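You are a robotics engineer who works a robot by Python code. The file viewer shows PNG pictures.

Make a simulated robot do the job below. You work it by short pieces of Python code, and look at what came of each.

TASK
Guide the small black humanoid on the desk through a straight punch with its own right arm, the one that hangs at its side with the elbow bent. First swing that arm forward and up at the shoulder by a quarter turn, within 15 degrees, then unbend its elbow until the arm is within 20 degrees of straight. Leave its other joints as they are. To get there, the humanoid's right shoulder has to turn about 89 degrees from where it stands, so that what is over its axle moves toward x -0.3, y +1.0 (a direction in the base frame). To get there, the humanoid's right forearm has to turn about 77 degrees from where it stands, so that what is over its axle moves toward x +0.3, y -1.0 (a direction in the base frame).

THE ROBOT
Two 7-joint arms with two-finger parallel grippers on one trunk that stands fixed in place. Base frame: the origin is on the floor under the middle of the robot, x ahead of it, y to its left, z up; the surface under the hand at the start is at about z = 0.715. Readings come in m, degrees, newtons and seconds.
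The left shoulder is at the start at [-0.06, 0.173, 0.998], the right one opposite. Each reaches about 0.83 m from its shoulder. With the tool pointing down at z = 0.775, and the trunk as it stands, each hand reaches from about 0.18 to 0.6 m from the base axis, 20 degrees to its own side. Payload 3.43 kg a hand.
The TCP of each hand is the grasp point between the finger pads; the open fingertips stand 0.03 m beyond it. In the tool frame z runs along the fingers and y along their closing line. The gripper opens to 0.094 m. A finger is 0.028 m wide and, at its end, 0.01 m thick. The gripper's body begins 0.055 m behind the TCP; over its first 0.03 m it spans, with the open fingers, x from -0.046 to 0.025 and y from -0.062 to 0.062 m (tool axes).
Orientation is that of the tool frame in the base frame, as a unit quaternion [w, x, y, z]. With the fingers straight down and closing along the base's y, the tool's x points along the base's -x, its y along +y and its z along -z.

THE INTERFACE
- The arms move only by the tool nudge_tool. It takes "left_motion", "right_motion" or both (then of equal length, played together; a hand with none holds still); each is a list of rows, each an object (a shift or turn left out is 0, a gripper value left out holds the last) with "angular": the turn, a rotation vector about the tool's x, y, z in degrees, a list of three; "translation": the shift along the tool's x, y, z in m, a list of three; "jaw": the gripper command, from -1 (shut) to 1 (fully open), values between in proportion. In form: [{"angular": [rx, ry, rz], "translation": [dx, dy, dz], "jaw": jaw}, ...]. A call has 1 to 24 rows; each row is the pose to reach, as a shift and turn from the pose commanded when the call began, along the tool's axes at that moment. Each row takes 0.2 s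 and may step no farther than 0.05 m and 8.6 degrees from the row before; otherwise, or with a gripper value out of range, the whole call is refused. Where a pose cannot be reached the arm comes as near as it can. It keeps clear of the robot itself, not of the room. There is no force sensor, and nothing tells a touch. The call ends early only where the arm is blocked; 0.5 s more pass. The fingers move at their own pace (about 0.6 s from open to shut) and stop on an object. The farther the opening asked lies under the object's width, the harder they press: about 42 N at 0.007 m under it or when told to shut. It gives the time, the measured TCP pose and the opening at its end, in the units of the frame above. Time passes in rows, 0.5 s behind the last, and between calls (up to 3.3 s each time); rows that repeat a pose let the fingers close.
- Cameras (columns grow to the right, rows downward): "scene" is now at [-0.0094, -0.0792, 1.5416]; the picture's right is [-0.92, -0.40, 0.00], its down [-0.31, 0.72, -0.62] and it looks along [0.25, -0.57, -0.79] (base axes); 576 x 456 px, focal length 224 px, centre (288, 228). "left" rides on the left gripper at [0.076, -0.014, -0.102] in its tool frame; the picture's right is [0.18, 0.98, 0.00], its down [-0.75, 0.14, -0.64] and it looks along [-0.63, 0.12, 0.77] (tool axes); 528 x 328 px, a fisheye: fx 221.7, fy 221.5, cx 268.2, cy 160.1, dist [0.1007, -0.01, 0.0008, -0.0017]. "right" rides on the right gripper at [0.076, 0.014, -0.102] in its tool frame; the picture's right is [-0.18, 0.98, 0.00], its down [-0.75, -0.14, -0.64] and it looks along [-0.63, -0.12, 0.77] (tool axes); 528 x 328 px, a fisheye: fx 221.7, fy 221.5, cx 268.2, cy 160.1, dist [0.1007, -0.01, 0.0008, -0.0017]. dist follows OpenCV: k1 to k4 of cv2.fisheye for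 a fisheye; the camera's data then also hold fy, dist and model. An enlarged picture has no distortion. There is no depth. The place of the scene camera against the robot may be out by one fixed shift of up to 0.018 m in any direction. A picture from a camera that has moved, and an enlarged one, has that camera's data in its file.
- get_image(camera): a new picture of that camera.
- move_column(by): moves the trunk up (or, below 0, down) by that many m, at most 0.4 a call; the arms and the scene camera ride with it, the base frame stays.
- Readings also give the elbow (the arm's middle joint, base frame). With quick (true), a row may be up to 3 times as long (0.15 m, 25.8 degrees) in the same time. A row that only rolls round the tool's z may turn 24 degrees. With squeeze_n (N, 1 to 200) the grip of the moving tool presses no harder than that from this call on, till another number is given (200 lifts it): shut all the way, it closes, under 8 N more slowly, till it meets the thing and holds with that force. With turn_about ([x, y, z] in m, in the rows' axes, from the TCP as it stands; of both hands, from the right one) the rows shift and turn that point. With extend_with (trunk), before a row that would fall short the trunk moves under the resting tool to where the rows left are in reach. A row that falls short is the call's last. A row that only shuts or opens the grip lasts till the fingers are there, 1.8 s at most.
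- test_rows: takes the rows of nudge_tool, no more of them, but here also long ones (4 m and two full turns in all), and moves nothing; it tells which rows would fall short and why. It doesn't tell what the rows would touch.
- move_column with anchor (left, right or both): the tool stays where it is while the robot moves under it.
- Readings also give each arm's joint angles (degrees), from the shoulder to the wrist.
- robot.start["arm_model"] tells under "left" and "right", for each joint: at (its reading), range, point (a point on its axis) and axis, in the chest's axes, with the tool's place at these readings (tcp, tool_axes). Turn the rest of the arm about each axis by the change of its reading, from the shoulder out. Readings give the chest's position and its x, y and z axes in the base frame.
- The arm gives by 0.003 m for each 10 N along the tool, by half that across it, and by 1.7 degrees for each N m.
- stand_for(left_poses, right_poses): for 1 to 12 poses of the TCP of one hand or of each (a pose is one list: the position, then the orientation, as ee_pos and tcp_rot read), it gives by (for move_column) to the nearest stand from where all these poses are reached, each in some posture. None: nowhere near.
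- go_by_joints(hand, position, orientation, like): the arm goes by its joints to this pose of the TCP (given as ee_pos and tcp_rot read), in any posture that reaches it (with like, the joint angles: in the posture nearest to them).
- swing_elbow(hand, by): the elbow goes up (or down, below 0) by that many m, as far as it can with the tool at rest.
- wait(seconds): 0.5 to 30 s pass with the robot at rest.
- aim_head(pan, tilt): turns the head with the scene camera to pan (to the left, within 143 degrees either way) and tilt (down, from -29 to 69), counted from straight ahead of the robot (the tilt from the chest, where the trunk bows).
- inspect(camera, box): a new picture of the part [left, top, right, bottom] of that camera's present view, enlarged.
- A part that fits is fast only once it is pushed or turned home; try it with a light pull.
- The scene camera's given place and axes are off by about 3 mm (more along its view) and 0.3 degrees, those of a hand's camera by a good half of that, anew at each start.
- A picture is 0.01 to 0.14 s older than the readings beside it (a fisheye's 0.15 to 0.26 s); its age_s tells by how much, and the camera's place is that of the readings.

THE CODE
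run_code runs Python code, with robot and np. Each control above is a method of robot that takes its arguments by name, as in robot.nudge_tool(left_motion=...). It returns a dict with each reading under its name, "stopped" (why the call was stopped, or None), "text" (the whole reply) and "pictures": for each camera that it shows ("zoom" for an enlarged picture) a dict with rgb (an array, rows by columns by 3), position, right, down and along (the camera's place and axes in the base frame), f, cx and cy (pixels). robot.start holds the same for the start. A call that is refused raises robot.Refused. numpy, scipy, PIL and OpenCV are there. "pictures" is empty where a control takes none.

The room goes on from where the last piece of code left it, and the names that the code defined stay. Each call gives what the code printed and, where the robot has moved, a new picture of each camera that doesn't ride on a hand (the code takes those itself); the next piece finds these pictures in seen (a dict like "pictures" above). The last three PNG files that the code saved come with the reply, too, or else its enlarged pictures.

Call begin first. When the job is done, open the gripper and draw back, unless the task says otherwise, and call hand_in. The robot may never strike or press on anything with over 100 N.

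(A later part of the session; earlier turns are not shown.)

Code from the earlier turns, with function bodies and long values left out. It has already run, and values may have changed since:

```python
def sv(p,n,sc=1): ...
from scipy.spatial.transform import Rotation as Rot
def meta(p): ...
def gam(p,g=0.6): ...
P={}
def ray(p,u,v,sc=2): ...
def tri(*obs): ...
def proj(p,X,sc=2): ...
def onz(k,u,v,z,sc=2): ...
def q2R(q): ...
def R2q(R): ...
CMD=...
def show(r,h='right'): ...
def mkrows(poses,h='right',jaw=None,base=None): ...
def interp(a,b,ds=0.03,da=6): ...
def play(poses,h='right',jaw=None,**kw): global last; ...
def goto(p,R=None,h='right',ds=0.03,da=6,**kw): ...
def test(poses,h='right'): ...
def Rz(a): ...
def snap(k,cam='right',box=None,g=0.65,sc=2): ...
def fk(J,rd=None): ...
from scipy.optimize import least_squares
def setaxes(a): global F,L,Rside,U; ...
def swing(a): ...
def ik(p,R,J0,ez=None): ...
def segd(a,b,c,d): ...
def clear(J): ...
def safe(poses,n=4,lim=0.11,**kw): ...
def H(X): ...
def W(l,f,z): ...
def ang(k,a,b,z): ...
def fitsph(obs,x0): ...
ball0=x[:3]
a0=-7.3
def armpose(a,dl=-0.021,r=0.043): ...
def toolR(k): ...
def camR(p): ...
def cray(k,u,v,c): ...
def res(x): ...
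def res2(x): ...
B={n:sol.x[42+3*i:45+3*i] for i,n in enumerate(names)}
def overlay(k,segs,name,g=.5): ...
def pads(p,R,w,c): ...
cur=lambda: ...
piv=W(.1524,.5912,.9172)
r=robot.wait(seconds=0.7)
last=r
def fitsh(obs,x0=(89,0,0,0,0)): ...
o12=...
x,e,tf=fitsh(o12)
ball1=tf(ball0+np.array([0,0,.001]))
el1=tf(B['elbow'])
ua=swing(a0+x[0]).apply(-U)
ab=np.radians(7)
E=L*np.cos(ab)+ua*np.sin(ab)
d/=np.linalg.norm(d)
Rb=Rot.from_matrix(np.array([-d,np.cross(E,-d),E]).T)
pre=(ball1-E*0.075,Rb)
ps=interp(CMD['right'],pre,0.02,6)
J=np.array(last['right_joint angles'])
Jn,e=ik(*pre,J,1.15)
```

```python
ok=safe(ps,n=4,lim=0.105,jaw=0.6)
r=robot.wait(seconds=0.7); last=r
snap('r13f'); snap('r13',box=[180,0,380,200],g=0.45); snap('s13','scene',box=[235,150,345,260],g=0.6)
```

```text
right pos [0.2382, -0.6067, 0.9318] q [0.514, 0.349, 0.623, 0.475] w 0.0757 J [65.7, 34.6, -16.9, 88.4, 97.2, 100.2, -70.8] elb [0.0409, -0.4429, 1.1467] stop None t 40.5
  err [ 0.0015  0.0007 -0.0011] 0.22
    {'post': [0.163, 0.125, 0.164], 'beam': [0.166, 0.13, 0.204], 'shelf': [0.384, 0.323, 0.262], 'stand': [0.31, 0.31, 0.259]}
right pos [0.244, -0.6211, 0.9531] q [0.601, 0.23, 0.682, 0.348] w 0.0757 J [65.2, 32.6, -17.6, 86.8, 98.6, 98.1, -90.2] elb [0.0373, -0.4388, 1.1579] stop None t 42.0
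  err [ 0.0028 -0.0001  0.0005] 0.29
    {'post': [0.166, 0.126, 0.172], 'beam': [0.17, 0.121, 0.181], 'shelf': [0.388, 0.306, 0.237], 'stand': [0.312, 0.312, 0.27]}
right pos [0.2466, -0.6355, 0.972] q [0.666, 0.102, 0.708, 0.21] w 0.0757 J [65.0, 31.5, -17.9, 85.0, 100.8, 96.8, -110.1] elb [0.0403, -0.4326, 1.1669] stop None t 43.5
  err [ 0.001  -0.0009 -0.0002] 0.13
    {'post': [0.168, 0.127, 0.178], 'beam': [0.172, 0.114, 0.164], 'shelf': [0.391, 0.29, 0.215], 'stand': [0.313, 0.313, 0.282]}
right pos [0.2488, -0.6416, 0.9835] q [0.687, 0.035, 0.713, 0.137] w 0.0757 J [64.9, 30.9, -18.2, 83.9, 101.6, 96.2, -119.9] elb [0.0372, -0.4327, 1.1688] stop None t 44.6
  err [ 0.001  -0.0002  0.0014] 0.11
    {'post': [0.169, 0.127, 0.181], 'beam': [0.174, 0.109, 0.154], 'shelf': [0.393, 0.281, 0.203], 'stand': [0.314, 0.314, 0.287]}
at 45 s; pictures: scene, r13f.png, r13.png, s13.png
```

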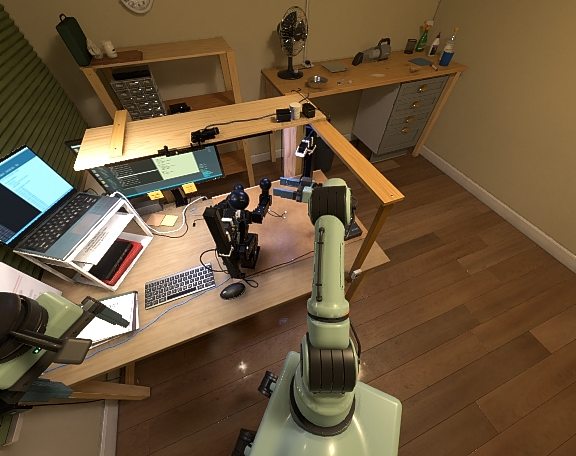

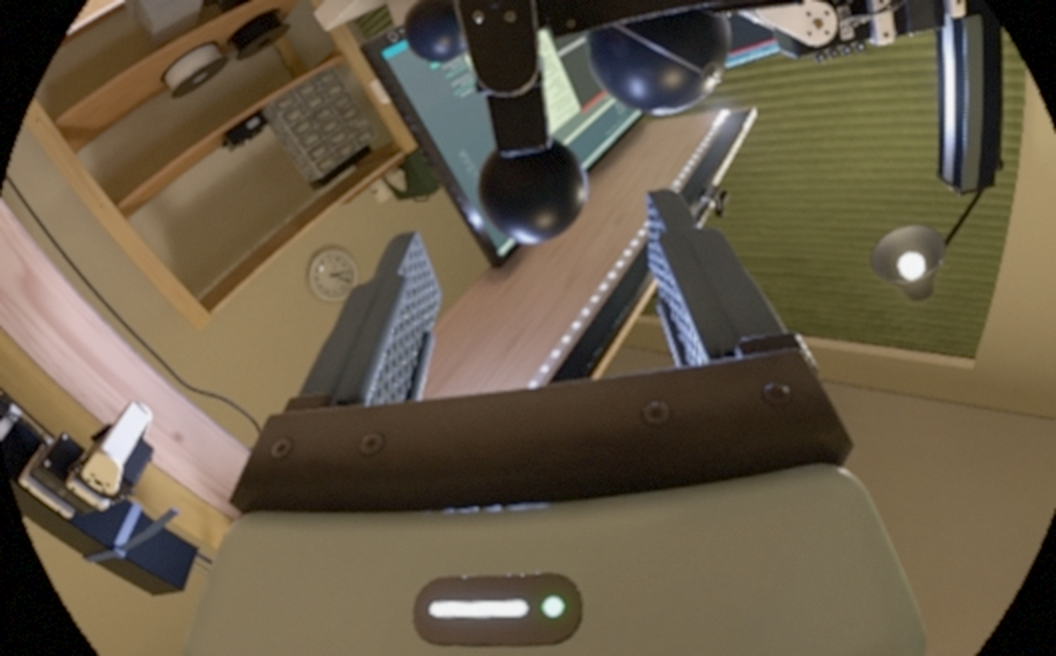

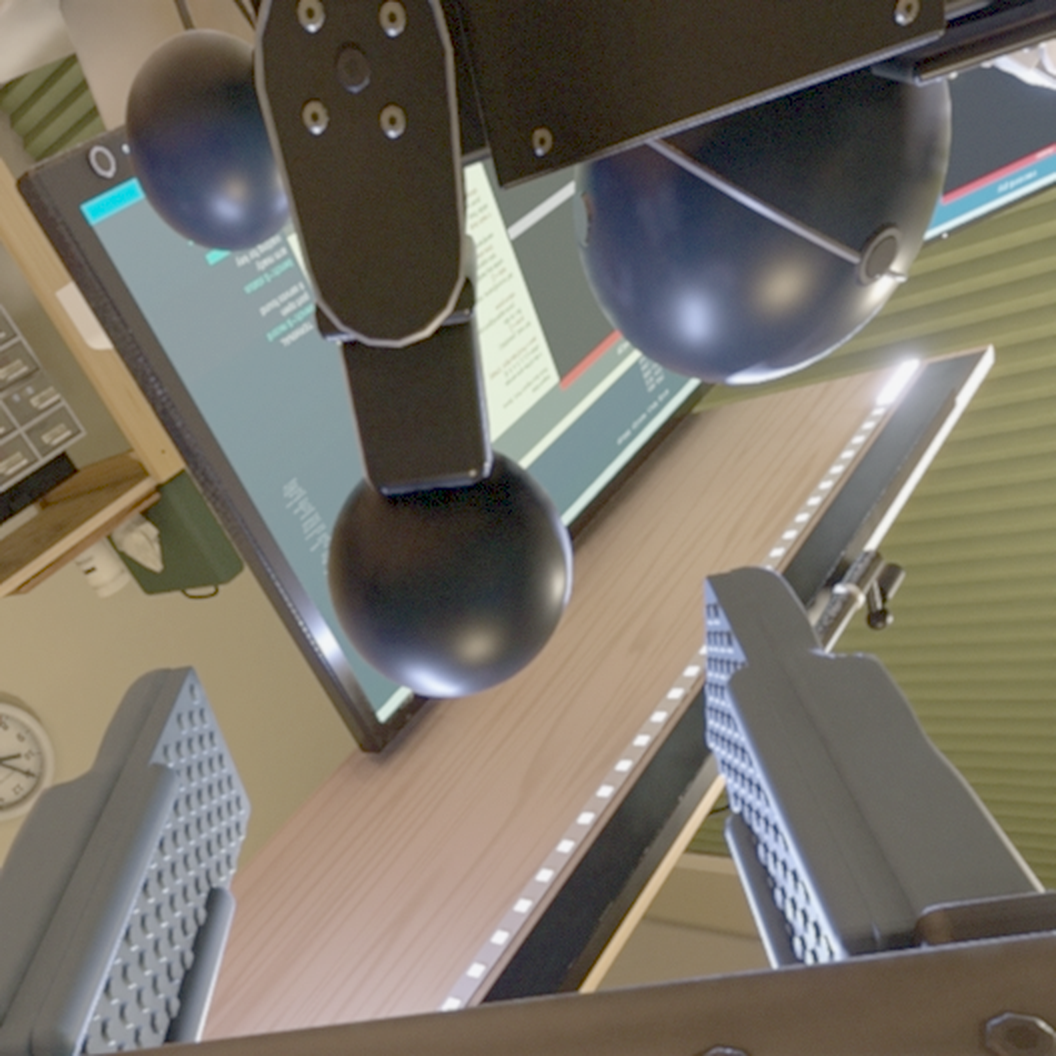

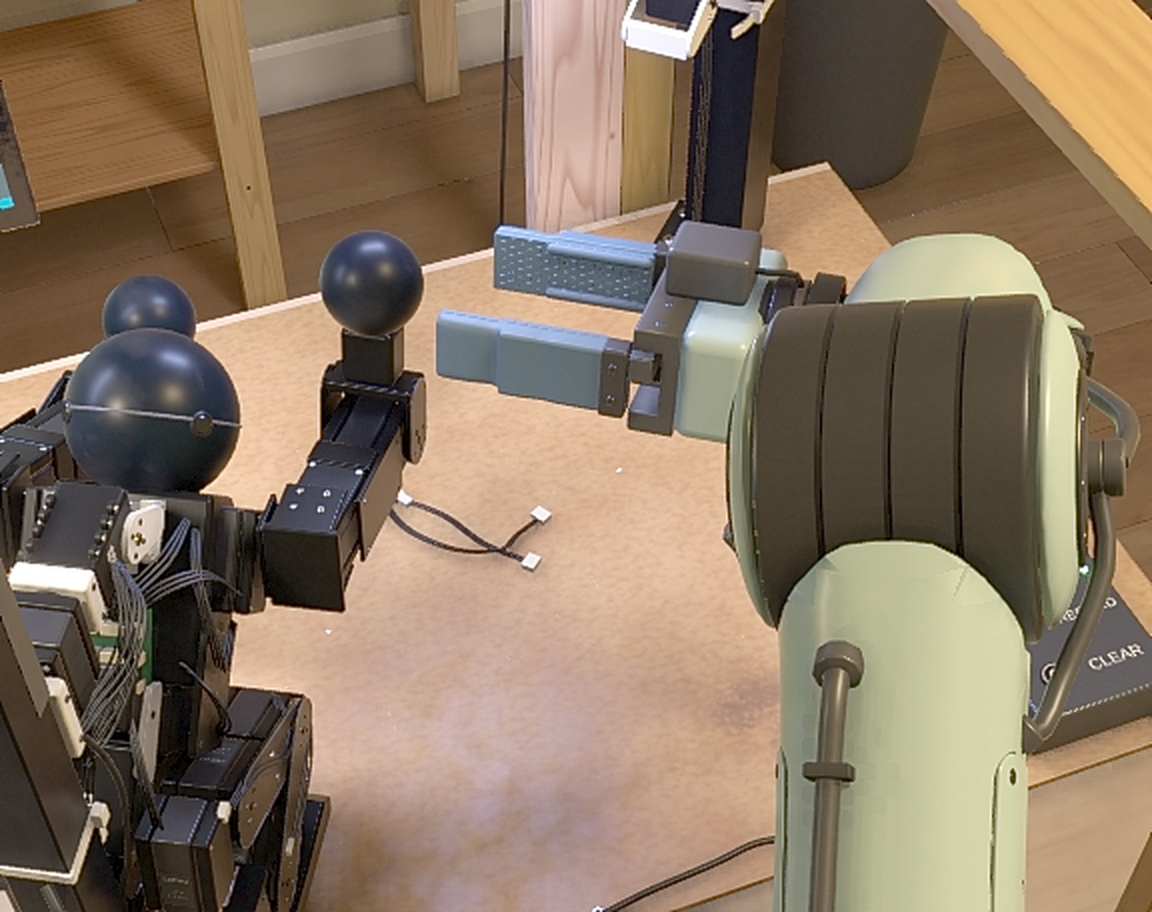

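```python
print('device',tri(('r13f',140,410),('s13',655,45)), 'its post base',onz('s13',720,260,.72))
o13=[('r13',n,*uv) for n,uv in dict(TR=(906,10),BR=(542,141),elbow=(352,68),e1=(393,18),e2=(392,120),e3=(310,14),e4=(315,117)).items()]
x,e,tf=fitsh(o12+o13); print(x,e); el1=tf(B['elbow']); print(H(el1),H(tri(('r12',414,801),('r13',352,68))[0]))
obs=[('r13',329,575),('r13',573,575),('r13',450,697),('r13',365,662),('r13',537,661),('r13',537,488),('r13',364,482),
('r12',867,745),('r12',780,653),('r12',838,678),('r12',851,803),('r11',950,817),('r11',820,880),('r11',1040,848),('r11',870,838)]
xb,e=fitsph(obs,[*ball1,.022]); print(xb,H(xb[:3]),e, H(ball1))
```

```text
device (array([ 0.2923, -0.8768,  0.9691]), [0.0077, 0.0077]) its post base [ 0.2834 -1.0198  0.72  ]
[88.9665 -0.3871 -0.0001 -0.0003  0.0007] 0.5401349129783484
[0.1237 0.671  0.9052] [0.1226 0.6701 0.9054]
[ 0.3219 -0.6312  0.9785  0.0229] [0.1439 0.6937 0.9785] [ 0.0004  0.0004 -0.0006  0.     -0.0001 -0.      0.0007 -0.0003 -0.0004
  0.0001 -0.0003  0.0006 -0.001   0.001  -0.0007] [0.1442 0.6931 0.9807]
at 45 s; pictures: none, as the robot has not moved
```

```python
ball1=W(.1439,.6937,.9792); el1=W(.1232,.6705,.9053)
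d=ball1-el1; ec=el1+E*(d@E); d=ball1-ec; rf=np.linalg.norm(d); d/=rf; print(rf,H(d),H(ec))
Rb=Rot.from_matrix(np.array([-d,np.cross(E,-d),E]).T)
def fpose(b,dl=-0.004,dr=0):
    S=Rot.from_rotvec(E*np.radians(b)); return (ec+S.apply(d)*(rf+dr)+dl*E,S*Rb)
print(H(fpose(77)[0]))
ok=safe(interp(CMD['right'],fpose(0),0.01,6),n=8,lim=0.105)
r=robot.wait(seconds=0.6); last=r
snap('r14f')
test([fpose(b) for b in np.linspace(0,80,17)[1:]])
snap('s14','scene',box=[230,155,310,235],g=0.5)
```

```text
0.07708834838545078 [-0.0151  0.2665  0.9637] [0.1451 0.6732 0.9049]
[0.1318 0.7491 0.9017]
right pos [0.3179, -0.6314, 0.979] q [0.687, 0.041, 0.711, 0.145] w 0.0757 J [57.1, 32.4, -18.0, 80.7, 105.2, 88.6, -117.6] elb [0.0663, -0.4261, 1.1582] stop None t 47.3
  err [ 0.      0.0003 -0.0003] 0.39
    {'post': [0.192, 0.171, 0.231], 'beam': [0.195, 0.145, 0.17], 'shelf': [0.379, 0.252, 0.189], 'stand': [0.286, 0.284, 0.264]}
every row is in reach
at 48 s; pictures: scene, r14f.png, s14.png
```

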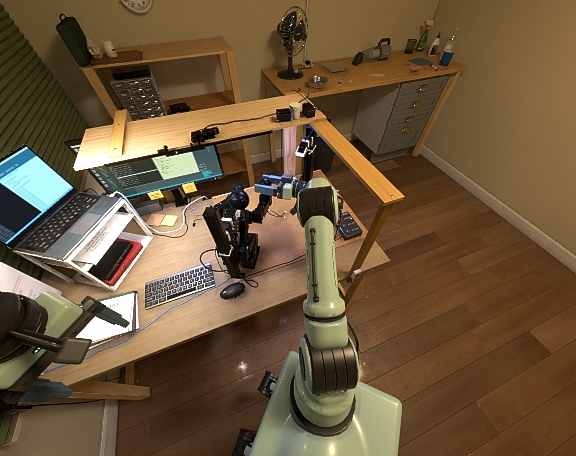

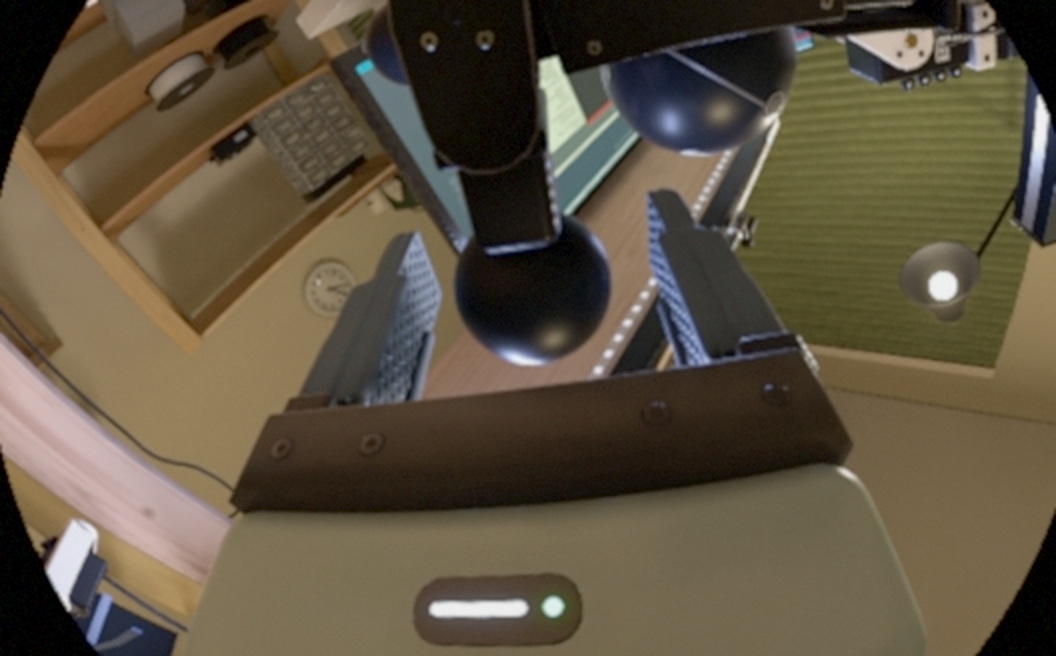

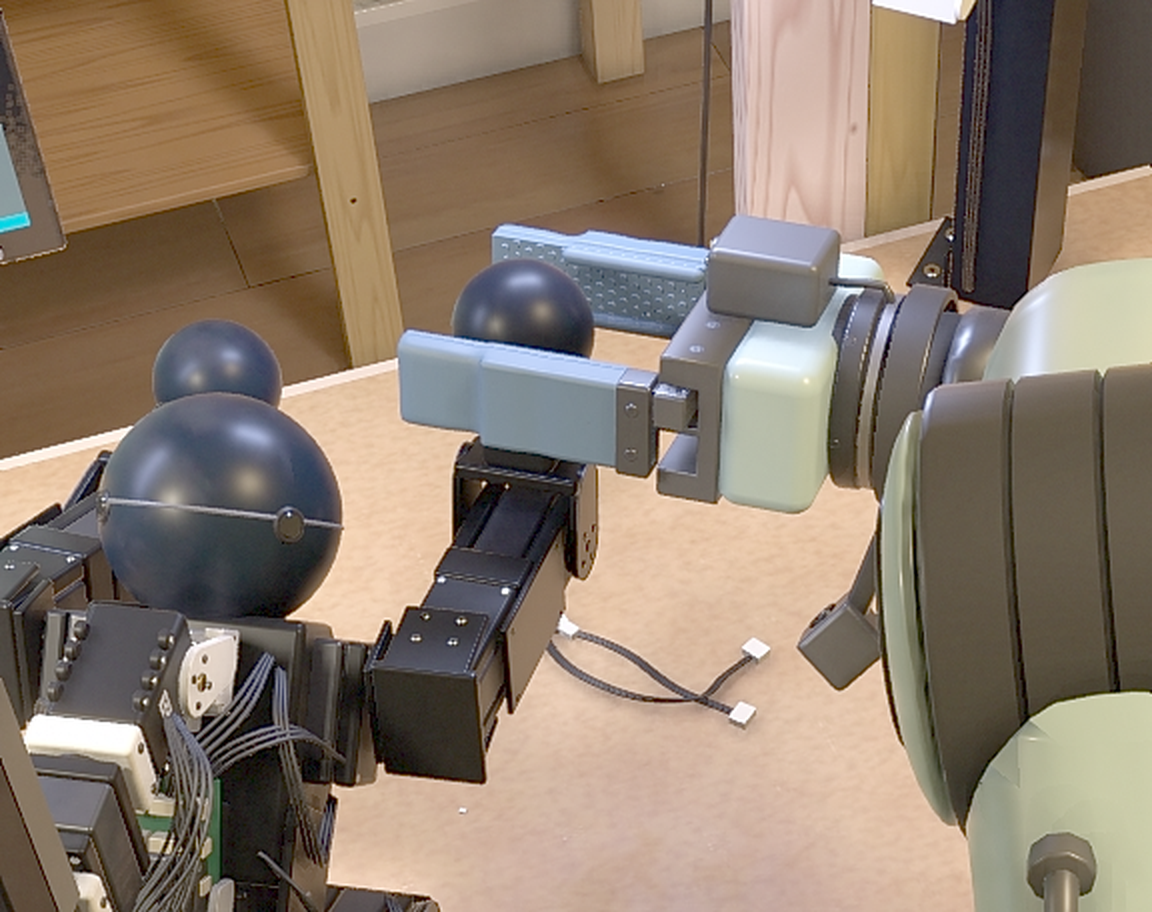

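```python
r=play([CMD['right']]*3,jaw=-1,squeeze_n=15)
r=robot.wait(seconds=1.0); last=r; show(r)
if 0.038<r['right_grip_width']<0.052:
    ok=safe([fpose(b) for b in np.linspace(0,25,11)[1:]],n=10,lim=0.105)
    r=robot.wait(seconds=0.6); last=r
snap('r15f'); snap('s15','scene',box=[230,155,310,235],g=0.5)
```

```text
right pos [0.3179, -0.6316, 0.9791] q [0.686, 0.042, 0.711, 0.145] w 0.0468 J [57.2, 32.4, -17.9, 80.7, 105.2, 88.5, -117.3] elb [0.0629, -0.4272, 1.1612] stop None t 50.7
  err [ 0.      0.0001 -0.0002] 0.26
right pos [0.3179, -0.6316, 0.9791] q [0.686, 0.043, 0.711, 0.146] w 0.0468 J [57.2, 32.4, -17.9, 80.7, 105.2, 88.5, -117.2] elb [0.0629, -0.4272, 1.1612] stop None t 51.7
right pos [0.3221, -0.6591, 0.9636] q [0.638, 0.196, 0.686, 0.29] w 0.0468 J [60.3, 38.5, -15.8, 70.5, 105.1, 87.8, -88.8] elb [0.0672, -0.4453, 1.1283] stop None t 54.2
  err [ 0.0002  0.0018 -0.    ] 0.14
    {'post': [0.181, 0.168, 0.25], 'beam': [0.182, 0.147, 0.179], 'shelf': [0.368, 0.247, 0.199], 'stand': [0.286, 0.286, 0.292]}
at 55 s; pictures: scene, r15f.png, s15.png
```

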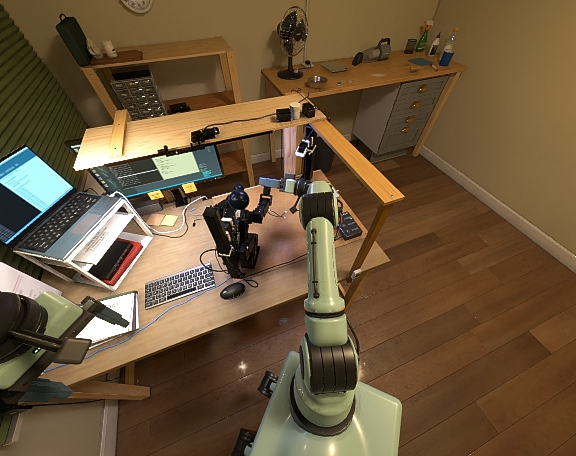

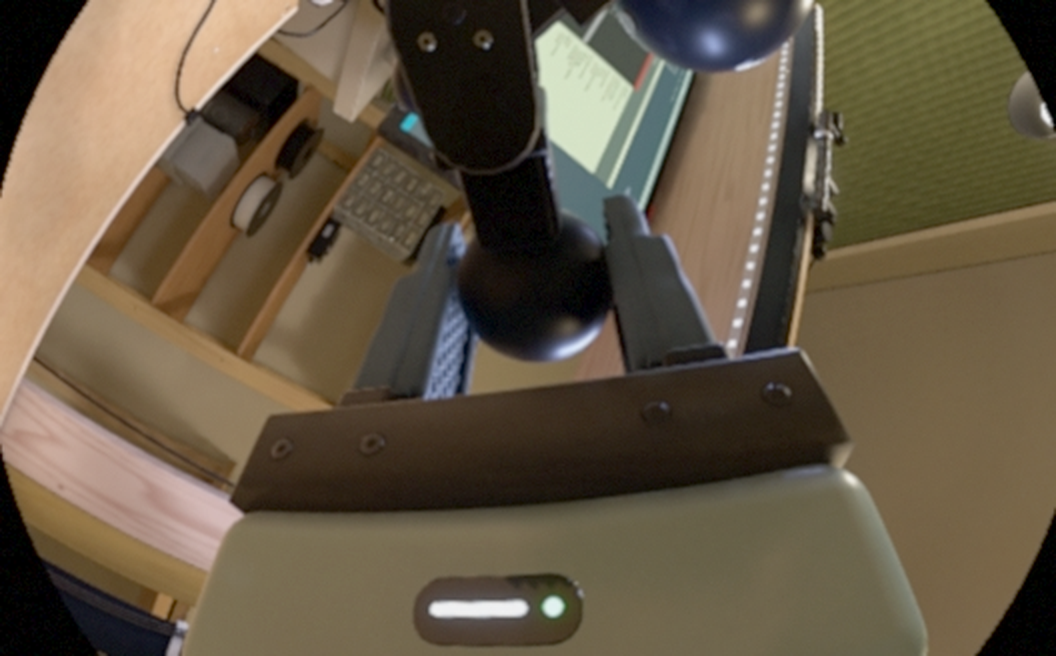

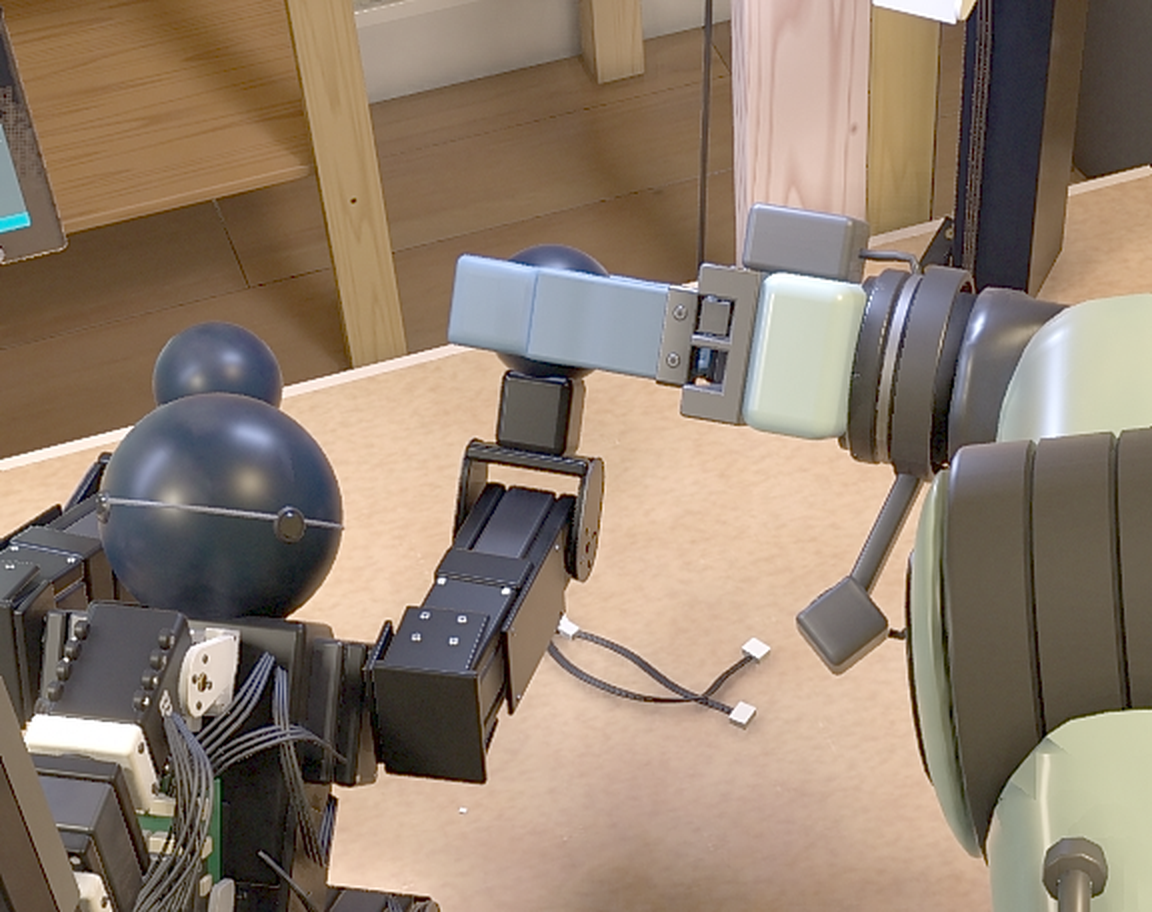

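```python
ok=safe([fpose(b) for b in np.linspace(25,55,13)[1:]],n=6,lim=0.105)
r=robot.wait(seconds=0.6); last=r
snap('r16f'); snap('s16','scene',box=[230,155,310,235],g=0.5)
```

```text
right pos [0.3242, -0.6738, 0.9485] q [0.595, 0.283, 0.656, 0.37] w 0.0468 J [62.0, 42.5, -14.4, 64.7, 104.8, 87.3, -72.4] elb [0.0627, -0.452, 1.1097] stop None t 56.5
  err [ 0.0006  0.0005 -0.0002] 0.31
    {'post': [0.175, 0.165, 0.26], 'beam': [0.177, 0.153, 0.191], 'shelf': [0.365, 0.252, 0.212], 'stand': [0.289, 0.289, 0.305]}
right pos [0.3242, -0.6818, 0.9308] q [0.54, 0.367, 0.613, 0.444] w 0.0468 J [63.5, 46.4, -12.8, 60.0, 104.5, 86.7, -56.5] elb [0.0633, -0.4608, 1.0849] stop None t 58.4
  err [-0.0004  0.0016  0.    ] 0.29
    {'post': [0.169, 0.162, 0.266], 'beam': [0.176, 0.161, 0.208], 'shelf': [0.364, 0.263, 0.23], 'stand': [0.292, 0.292, 0.314]}
at 59 s; pictures: scene, r16f.png, s16.png
```

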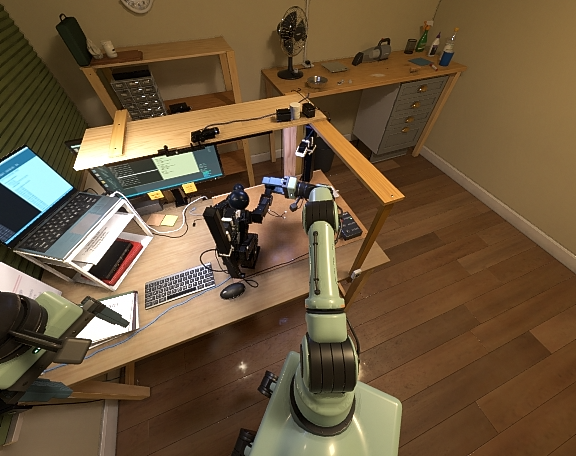

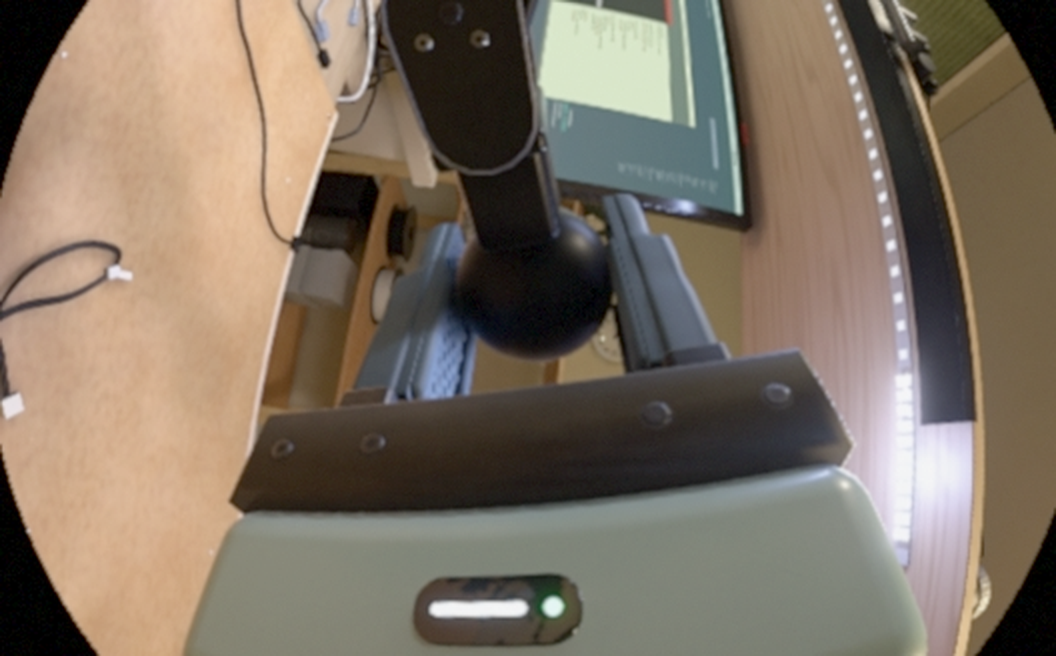

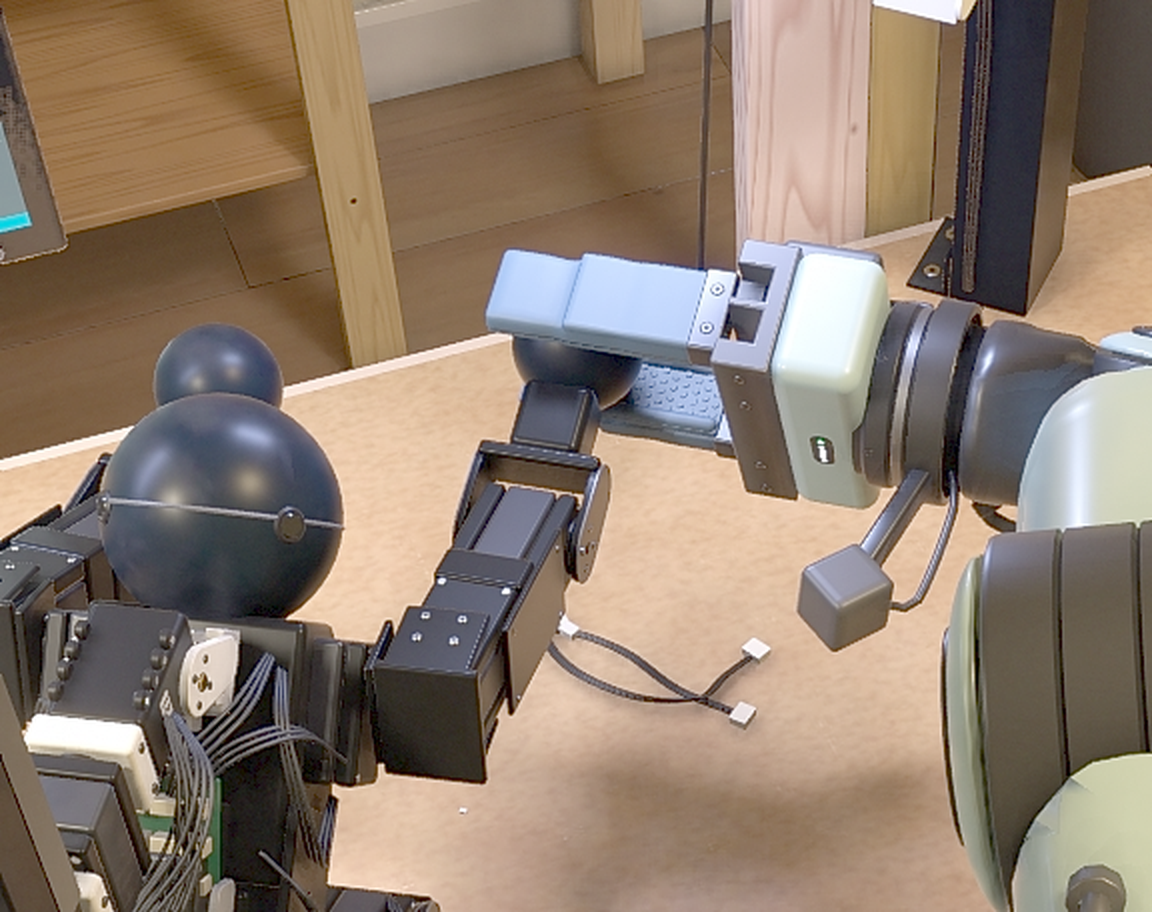

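```python
ok=safe([fpose(b) for b in np.linspace(55,78,11)[1:]],n=5,lim=0.105)
r=robot.wait(seconds=0.6); last=r
snap('r17f'); snap('s17','scene',box=[230,155,310,235],g=0.5)
```

```text
right pos [0.3268, -0.6855, 0.917] q [0.494, 0.425, 0.575, 0.494] w 0.0469 J [64.3, 48.9, -11.8, 57.3, 104.1, 86.4, -45.3] elb [0.0589, -0.4658, 1.0732] stop None t 60.4
  err [0.0019 0.0016 0.0012] 0.6
    {'post': [0.166, 0.161, 0.27], 'beam': [0.177, 0.168, 0.221], 'shelf': [0.365, 0.273, 0.243], 'stand': [0.295, 0.295, 0.318]}
right pos [0.3255, -0.6856, 0.901] q [0.443, 0.481, 0.528, 0.542] w 0.0469 J [65.0, 51.0, -10.7, 56.0, 103.8, 86.0, -34.8] elb [0.0593, -0.4667, 1.059] stop None t 62.0
  err [0.0008 0.0021 0.0007] 0.4
    {'post': [0.163, 0.159, 0.269], 'beam': [0.179, 0.174, 0.237], 'shelf': [0.367, 0.285, 0.259], 'stand': [0.297, 0.297, 0.319]}
at 63 s; pictures: scene, r17f.png, s17.png
```

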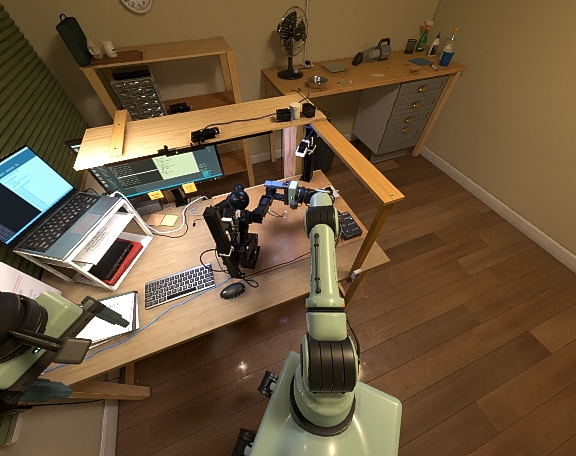

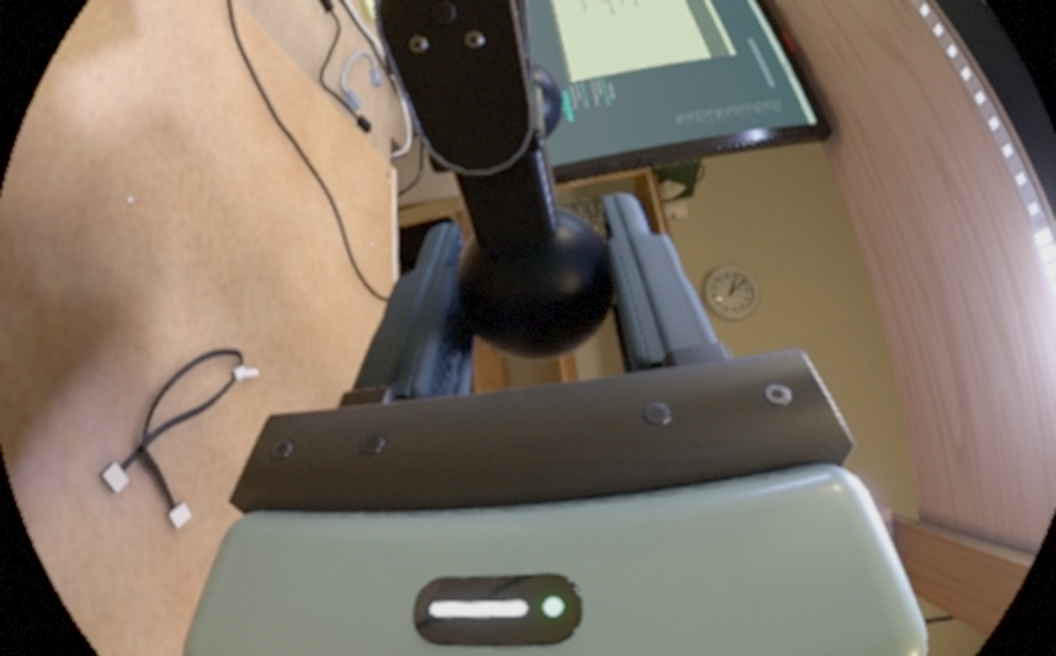

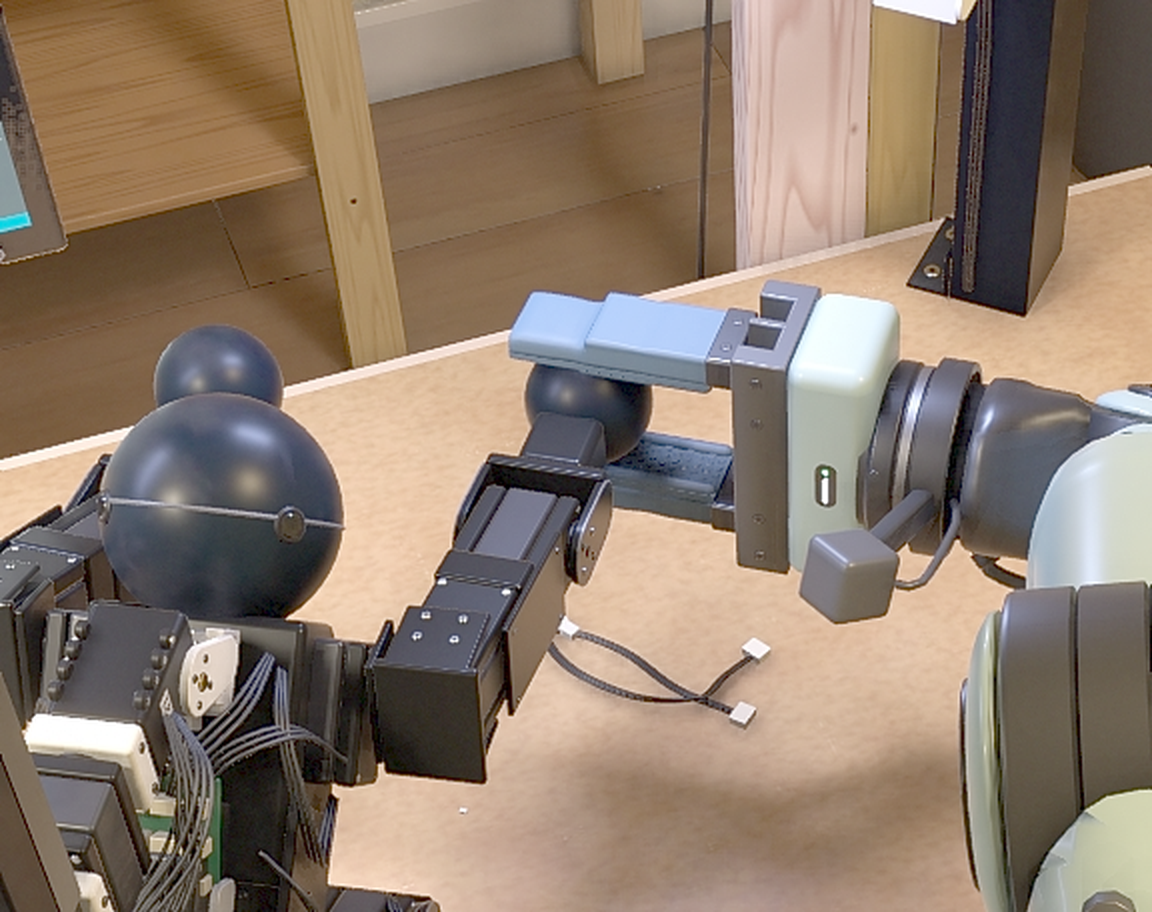

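```python
r=play([CMD['right']]*3,jaw=0.8)
r=robot.wait(seconds=0.6); last=r; show(r)
ok=safe(interp(CMD['right'],fpose(78,-0.072),0.01,6),n=4,lim=0.1)
if ok: ok=safe(interp(CMD['right'],(W(.064,.69,.905),CMD['right'][1]),0.02,6),n=4,lim=0.1)
r=robot.wait(seconds=0.7); last=r
snap('r18f'); snap('r18',box=[165,0,365,200],g=0.45); snap('s18','scene',box=[215,160,295,240],g=0.5)
```

```text
right pos [0.3252, -0.6886, 0.9004] q [0.442, 0.484, 0.526, 0.543] w 0.0847 J [65.2, 51.3, -10.6, 55.4, 103.9, 86.0, -34.1] elb [0.0561, -0.4694, 1.0555] stop None t 63.5
  err [ 0.0005 -0.0009  0.0001] 0.22
right pos [0.3253, -0.6885, 0.9004] q [0.442, 0.484, 0.526, 0.543] w 0.0847 J [65.2, 51.3, -10.6, 55.5, 103.9, 86.0, -34.1] elb [0.0561, -0.4694, 1.0555] stop None t 64.1
right pos [0.2871, -0.6929, 0.9005] q [0.442, 0.484, 0.526, 0.543] w 0.0847 J [68.7, 49.9, -10.8, 58.8, 102.8, 90.1, -35.6] elb [0.0431, -0.4738, 1.0648] stop None t 65.4
  err [ 0.0008  0.0005 -0.0005] 0.22
    {'post': [0.146, 0.137, 0.245], 'beam': [0.162, 0.157, 0.235], 'shelf': [0.373, 0.298, 0.261], 'stand': [0.315, 0.315, 0.329]}
right pos [0.2579, -0.6983, 0.902] q [0.442, 0.484, 0.526, 0.543] w 0.0847 J [70.4, 50.0, -13.4, 59.4, 103.7, 94.1, -35.8] elb [0.0327, -0.4746, 1.0701] stop None t 66.6
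  err [ 0.0004 -0.0007  0.0004] 0.22
    {'post': [0.137, 0.124, 0.23], 'beam': [0.155, 0.148, 0.235], 'shelf': [0.377, 0.307, 0.263], 'stand': [0.324, 0.324, 0.34]}
right pos [0.2441, -0.6498, 0.9036] q [0.442, 0.484, 0.526, 0.543] w 0.0847 J [68.6, 41.2, -13.9, 79.3, 101.7, 96.0, -46.6] elb [0.0357, -0.4597, 1.1135] stop None t 67.7
  err [ 0.0003 -0.0011 -0.0014] 0.22
    {'post': [0.148, 0.123, 0.184], 'beam': [0.152, 0.136, 0.231], 'shelf': [0.377, 0.326, 0.272], 'stand': [0.316, 0.316, 0.297]}
at 68 s; pictures: scene, r18f.png, r18.png, s18.png
```

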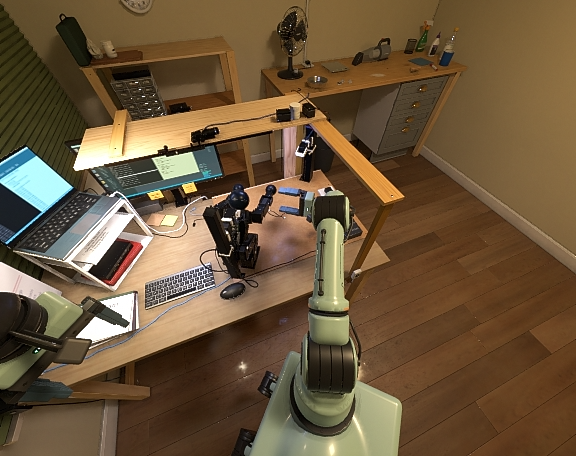

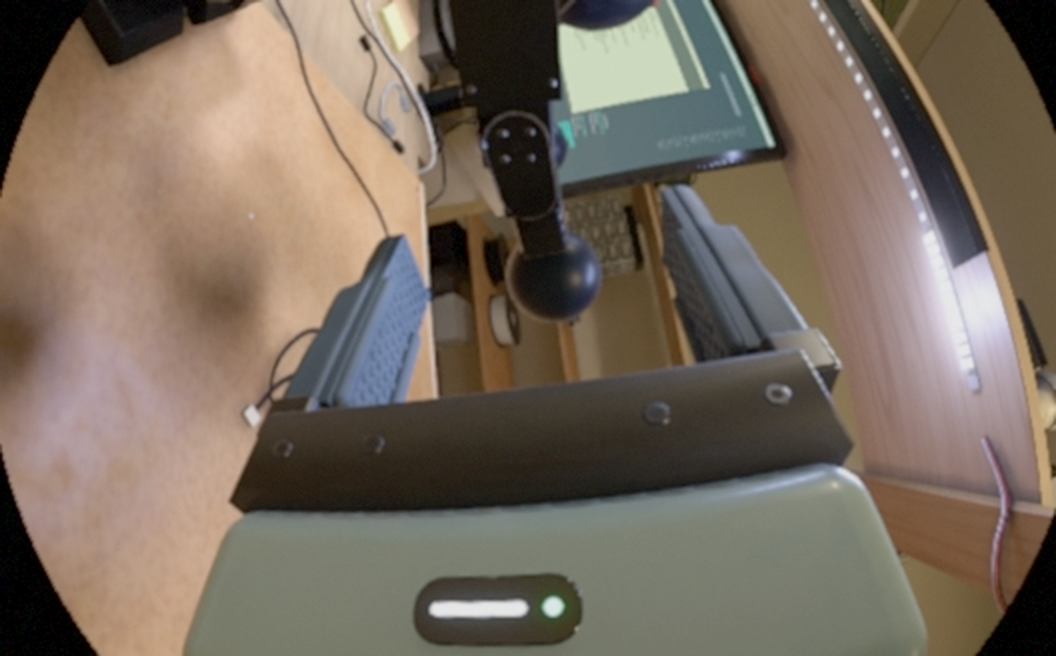

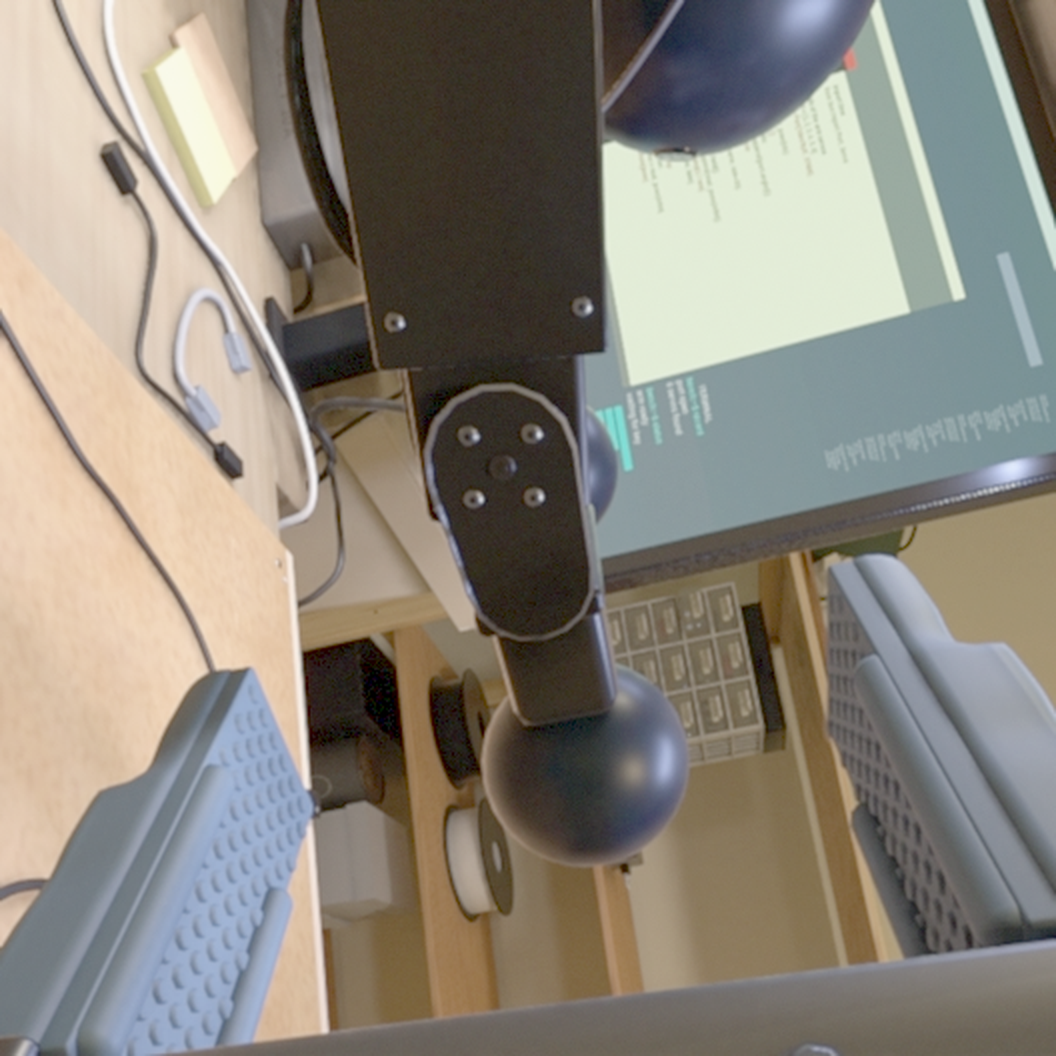

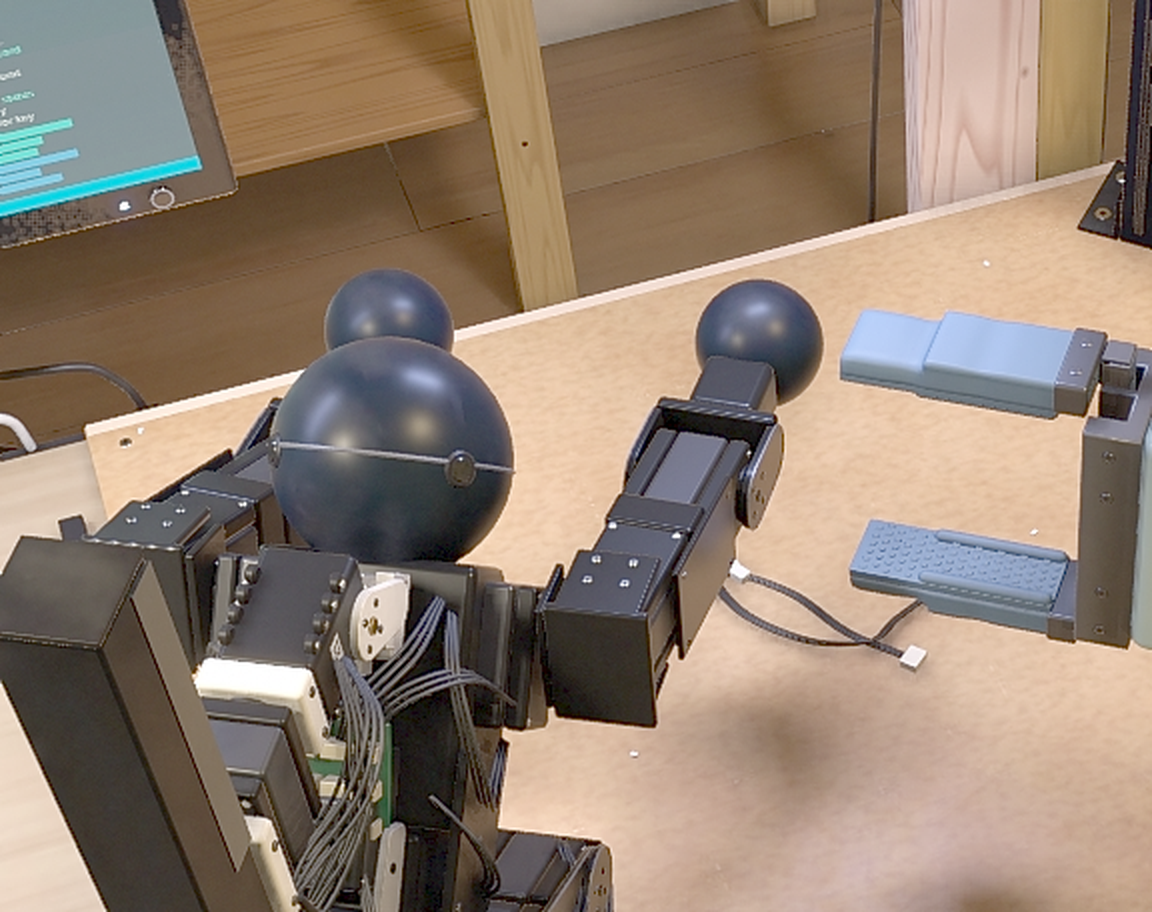

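```python
o18=[('r18',n,*uv) for n,uv in dict(BR=(583,307),BLs=(394,322),elbow=(501,466)).items()]
x,e,tf=fitsh(o18); print('shoulder',x,e); el2=tf(B['elbow'])
obs=[('r18',482,765),('r18',689,763),('r18',587,866),('r18',514,837),('r18',659,836),('r18',657,688)]
Rr=[ray(P[k],u,v) for k,u,v in obs]
rb=least_squares(lambda c:[np.linalg.norm(np.cross(c-o,dd))-.0229 for o,dd in Rr],fpose(78,0)[0]).x
dv=rb-el2; dv-=E*(dv@E); elev=np.degrees(np.arcsin(dv[2]/np.linalg.norm(dv)))
print(H(rb),np.linalg.norm(dv),'forearm elev',elev,'upper elev',a0+x[0]-90,'bend',elev-(a0+x[0]-90))
r=robot.wait(seconds=10); last=r
snap('r19',box=[165,0,365,200],g=0.45); snap('s19','scene',box=[215,160,295,240],g=0.5)
```

```text
shoulder [86.6835 -3.0785 -0.0012  0.      0.0001] 0.2700611818048367
[0.135  0.7441 0.9014] 0.07155215343251232 forearm elev -1.1927454774858008 upper elev -10.616529962768979 bend 9.423784485283178
at 78 s; pictures: scene, r19.png, s19.png
```

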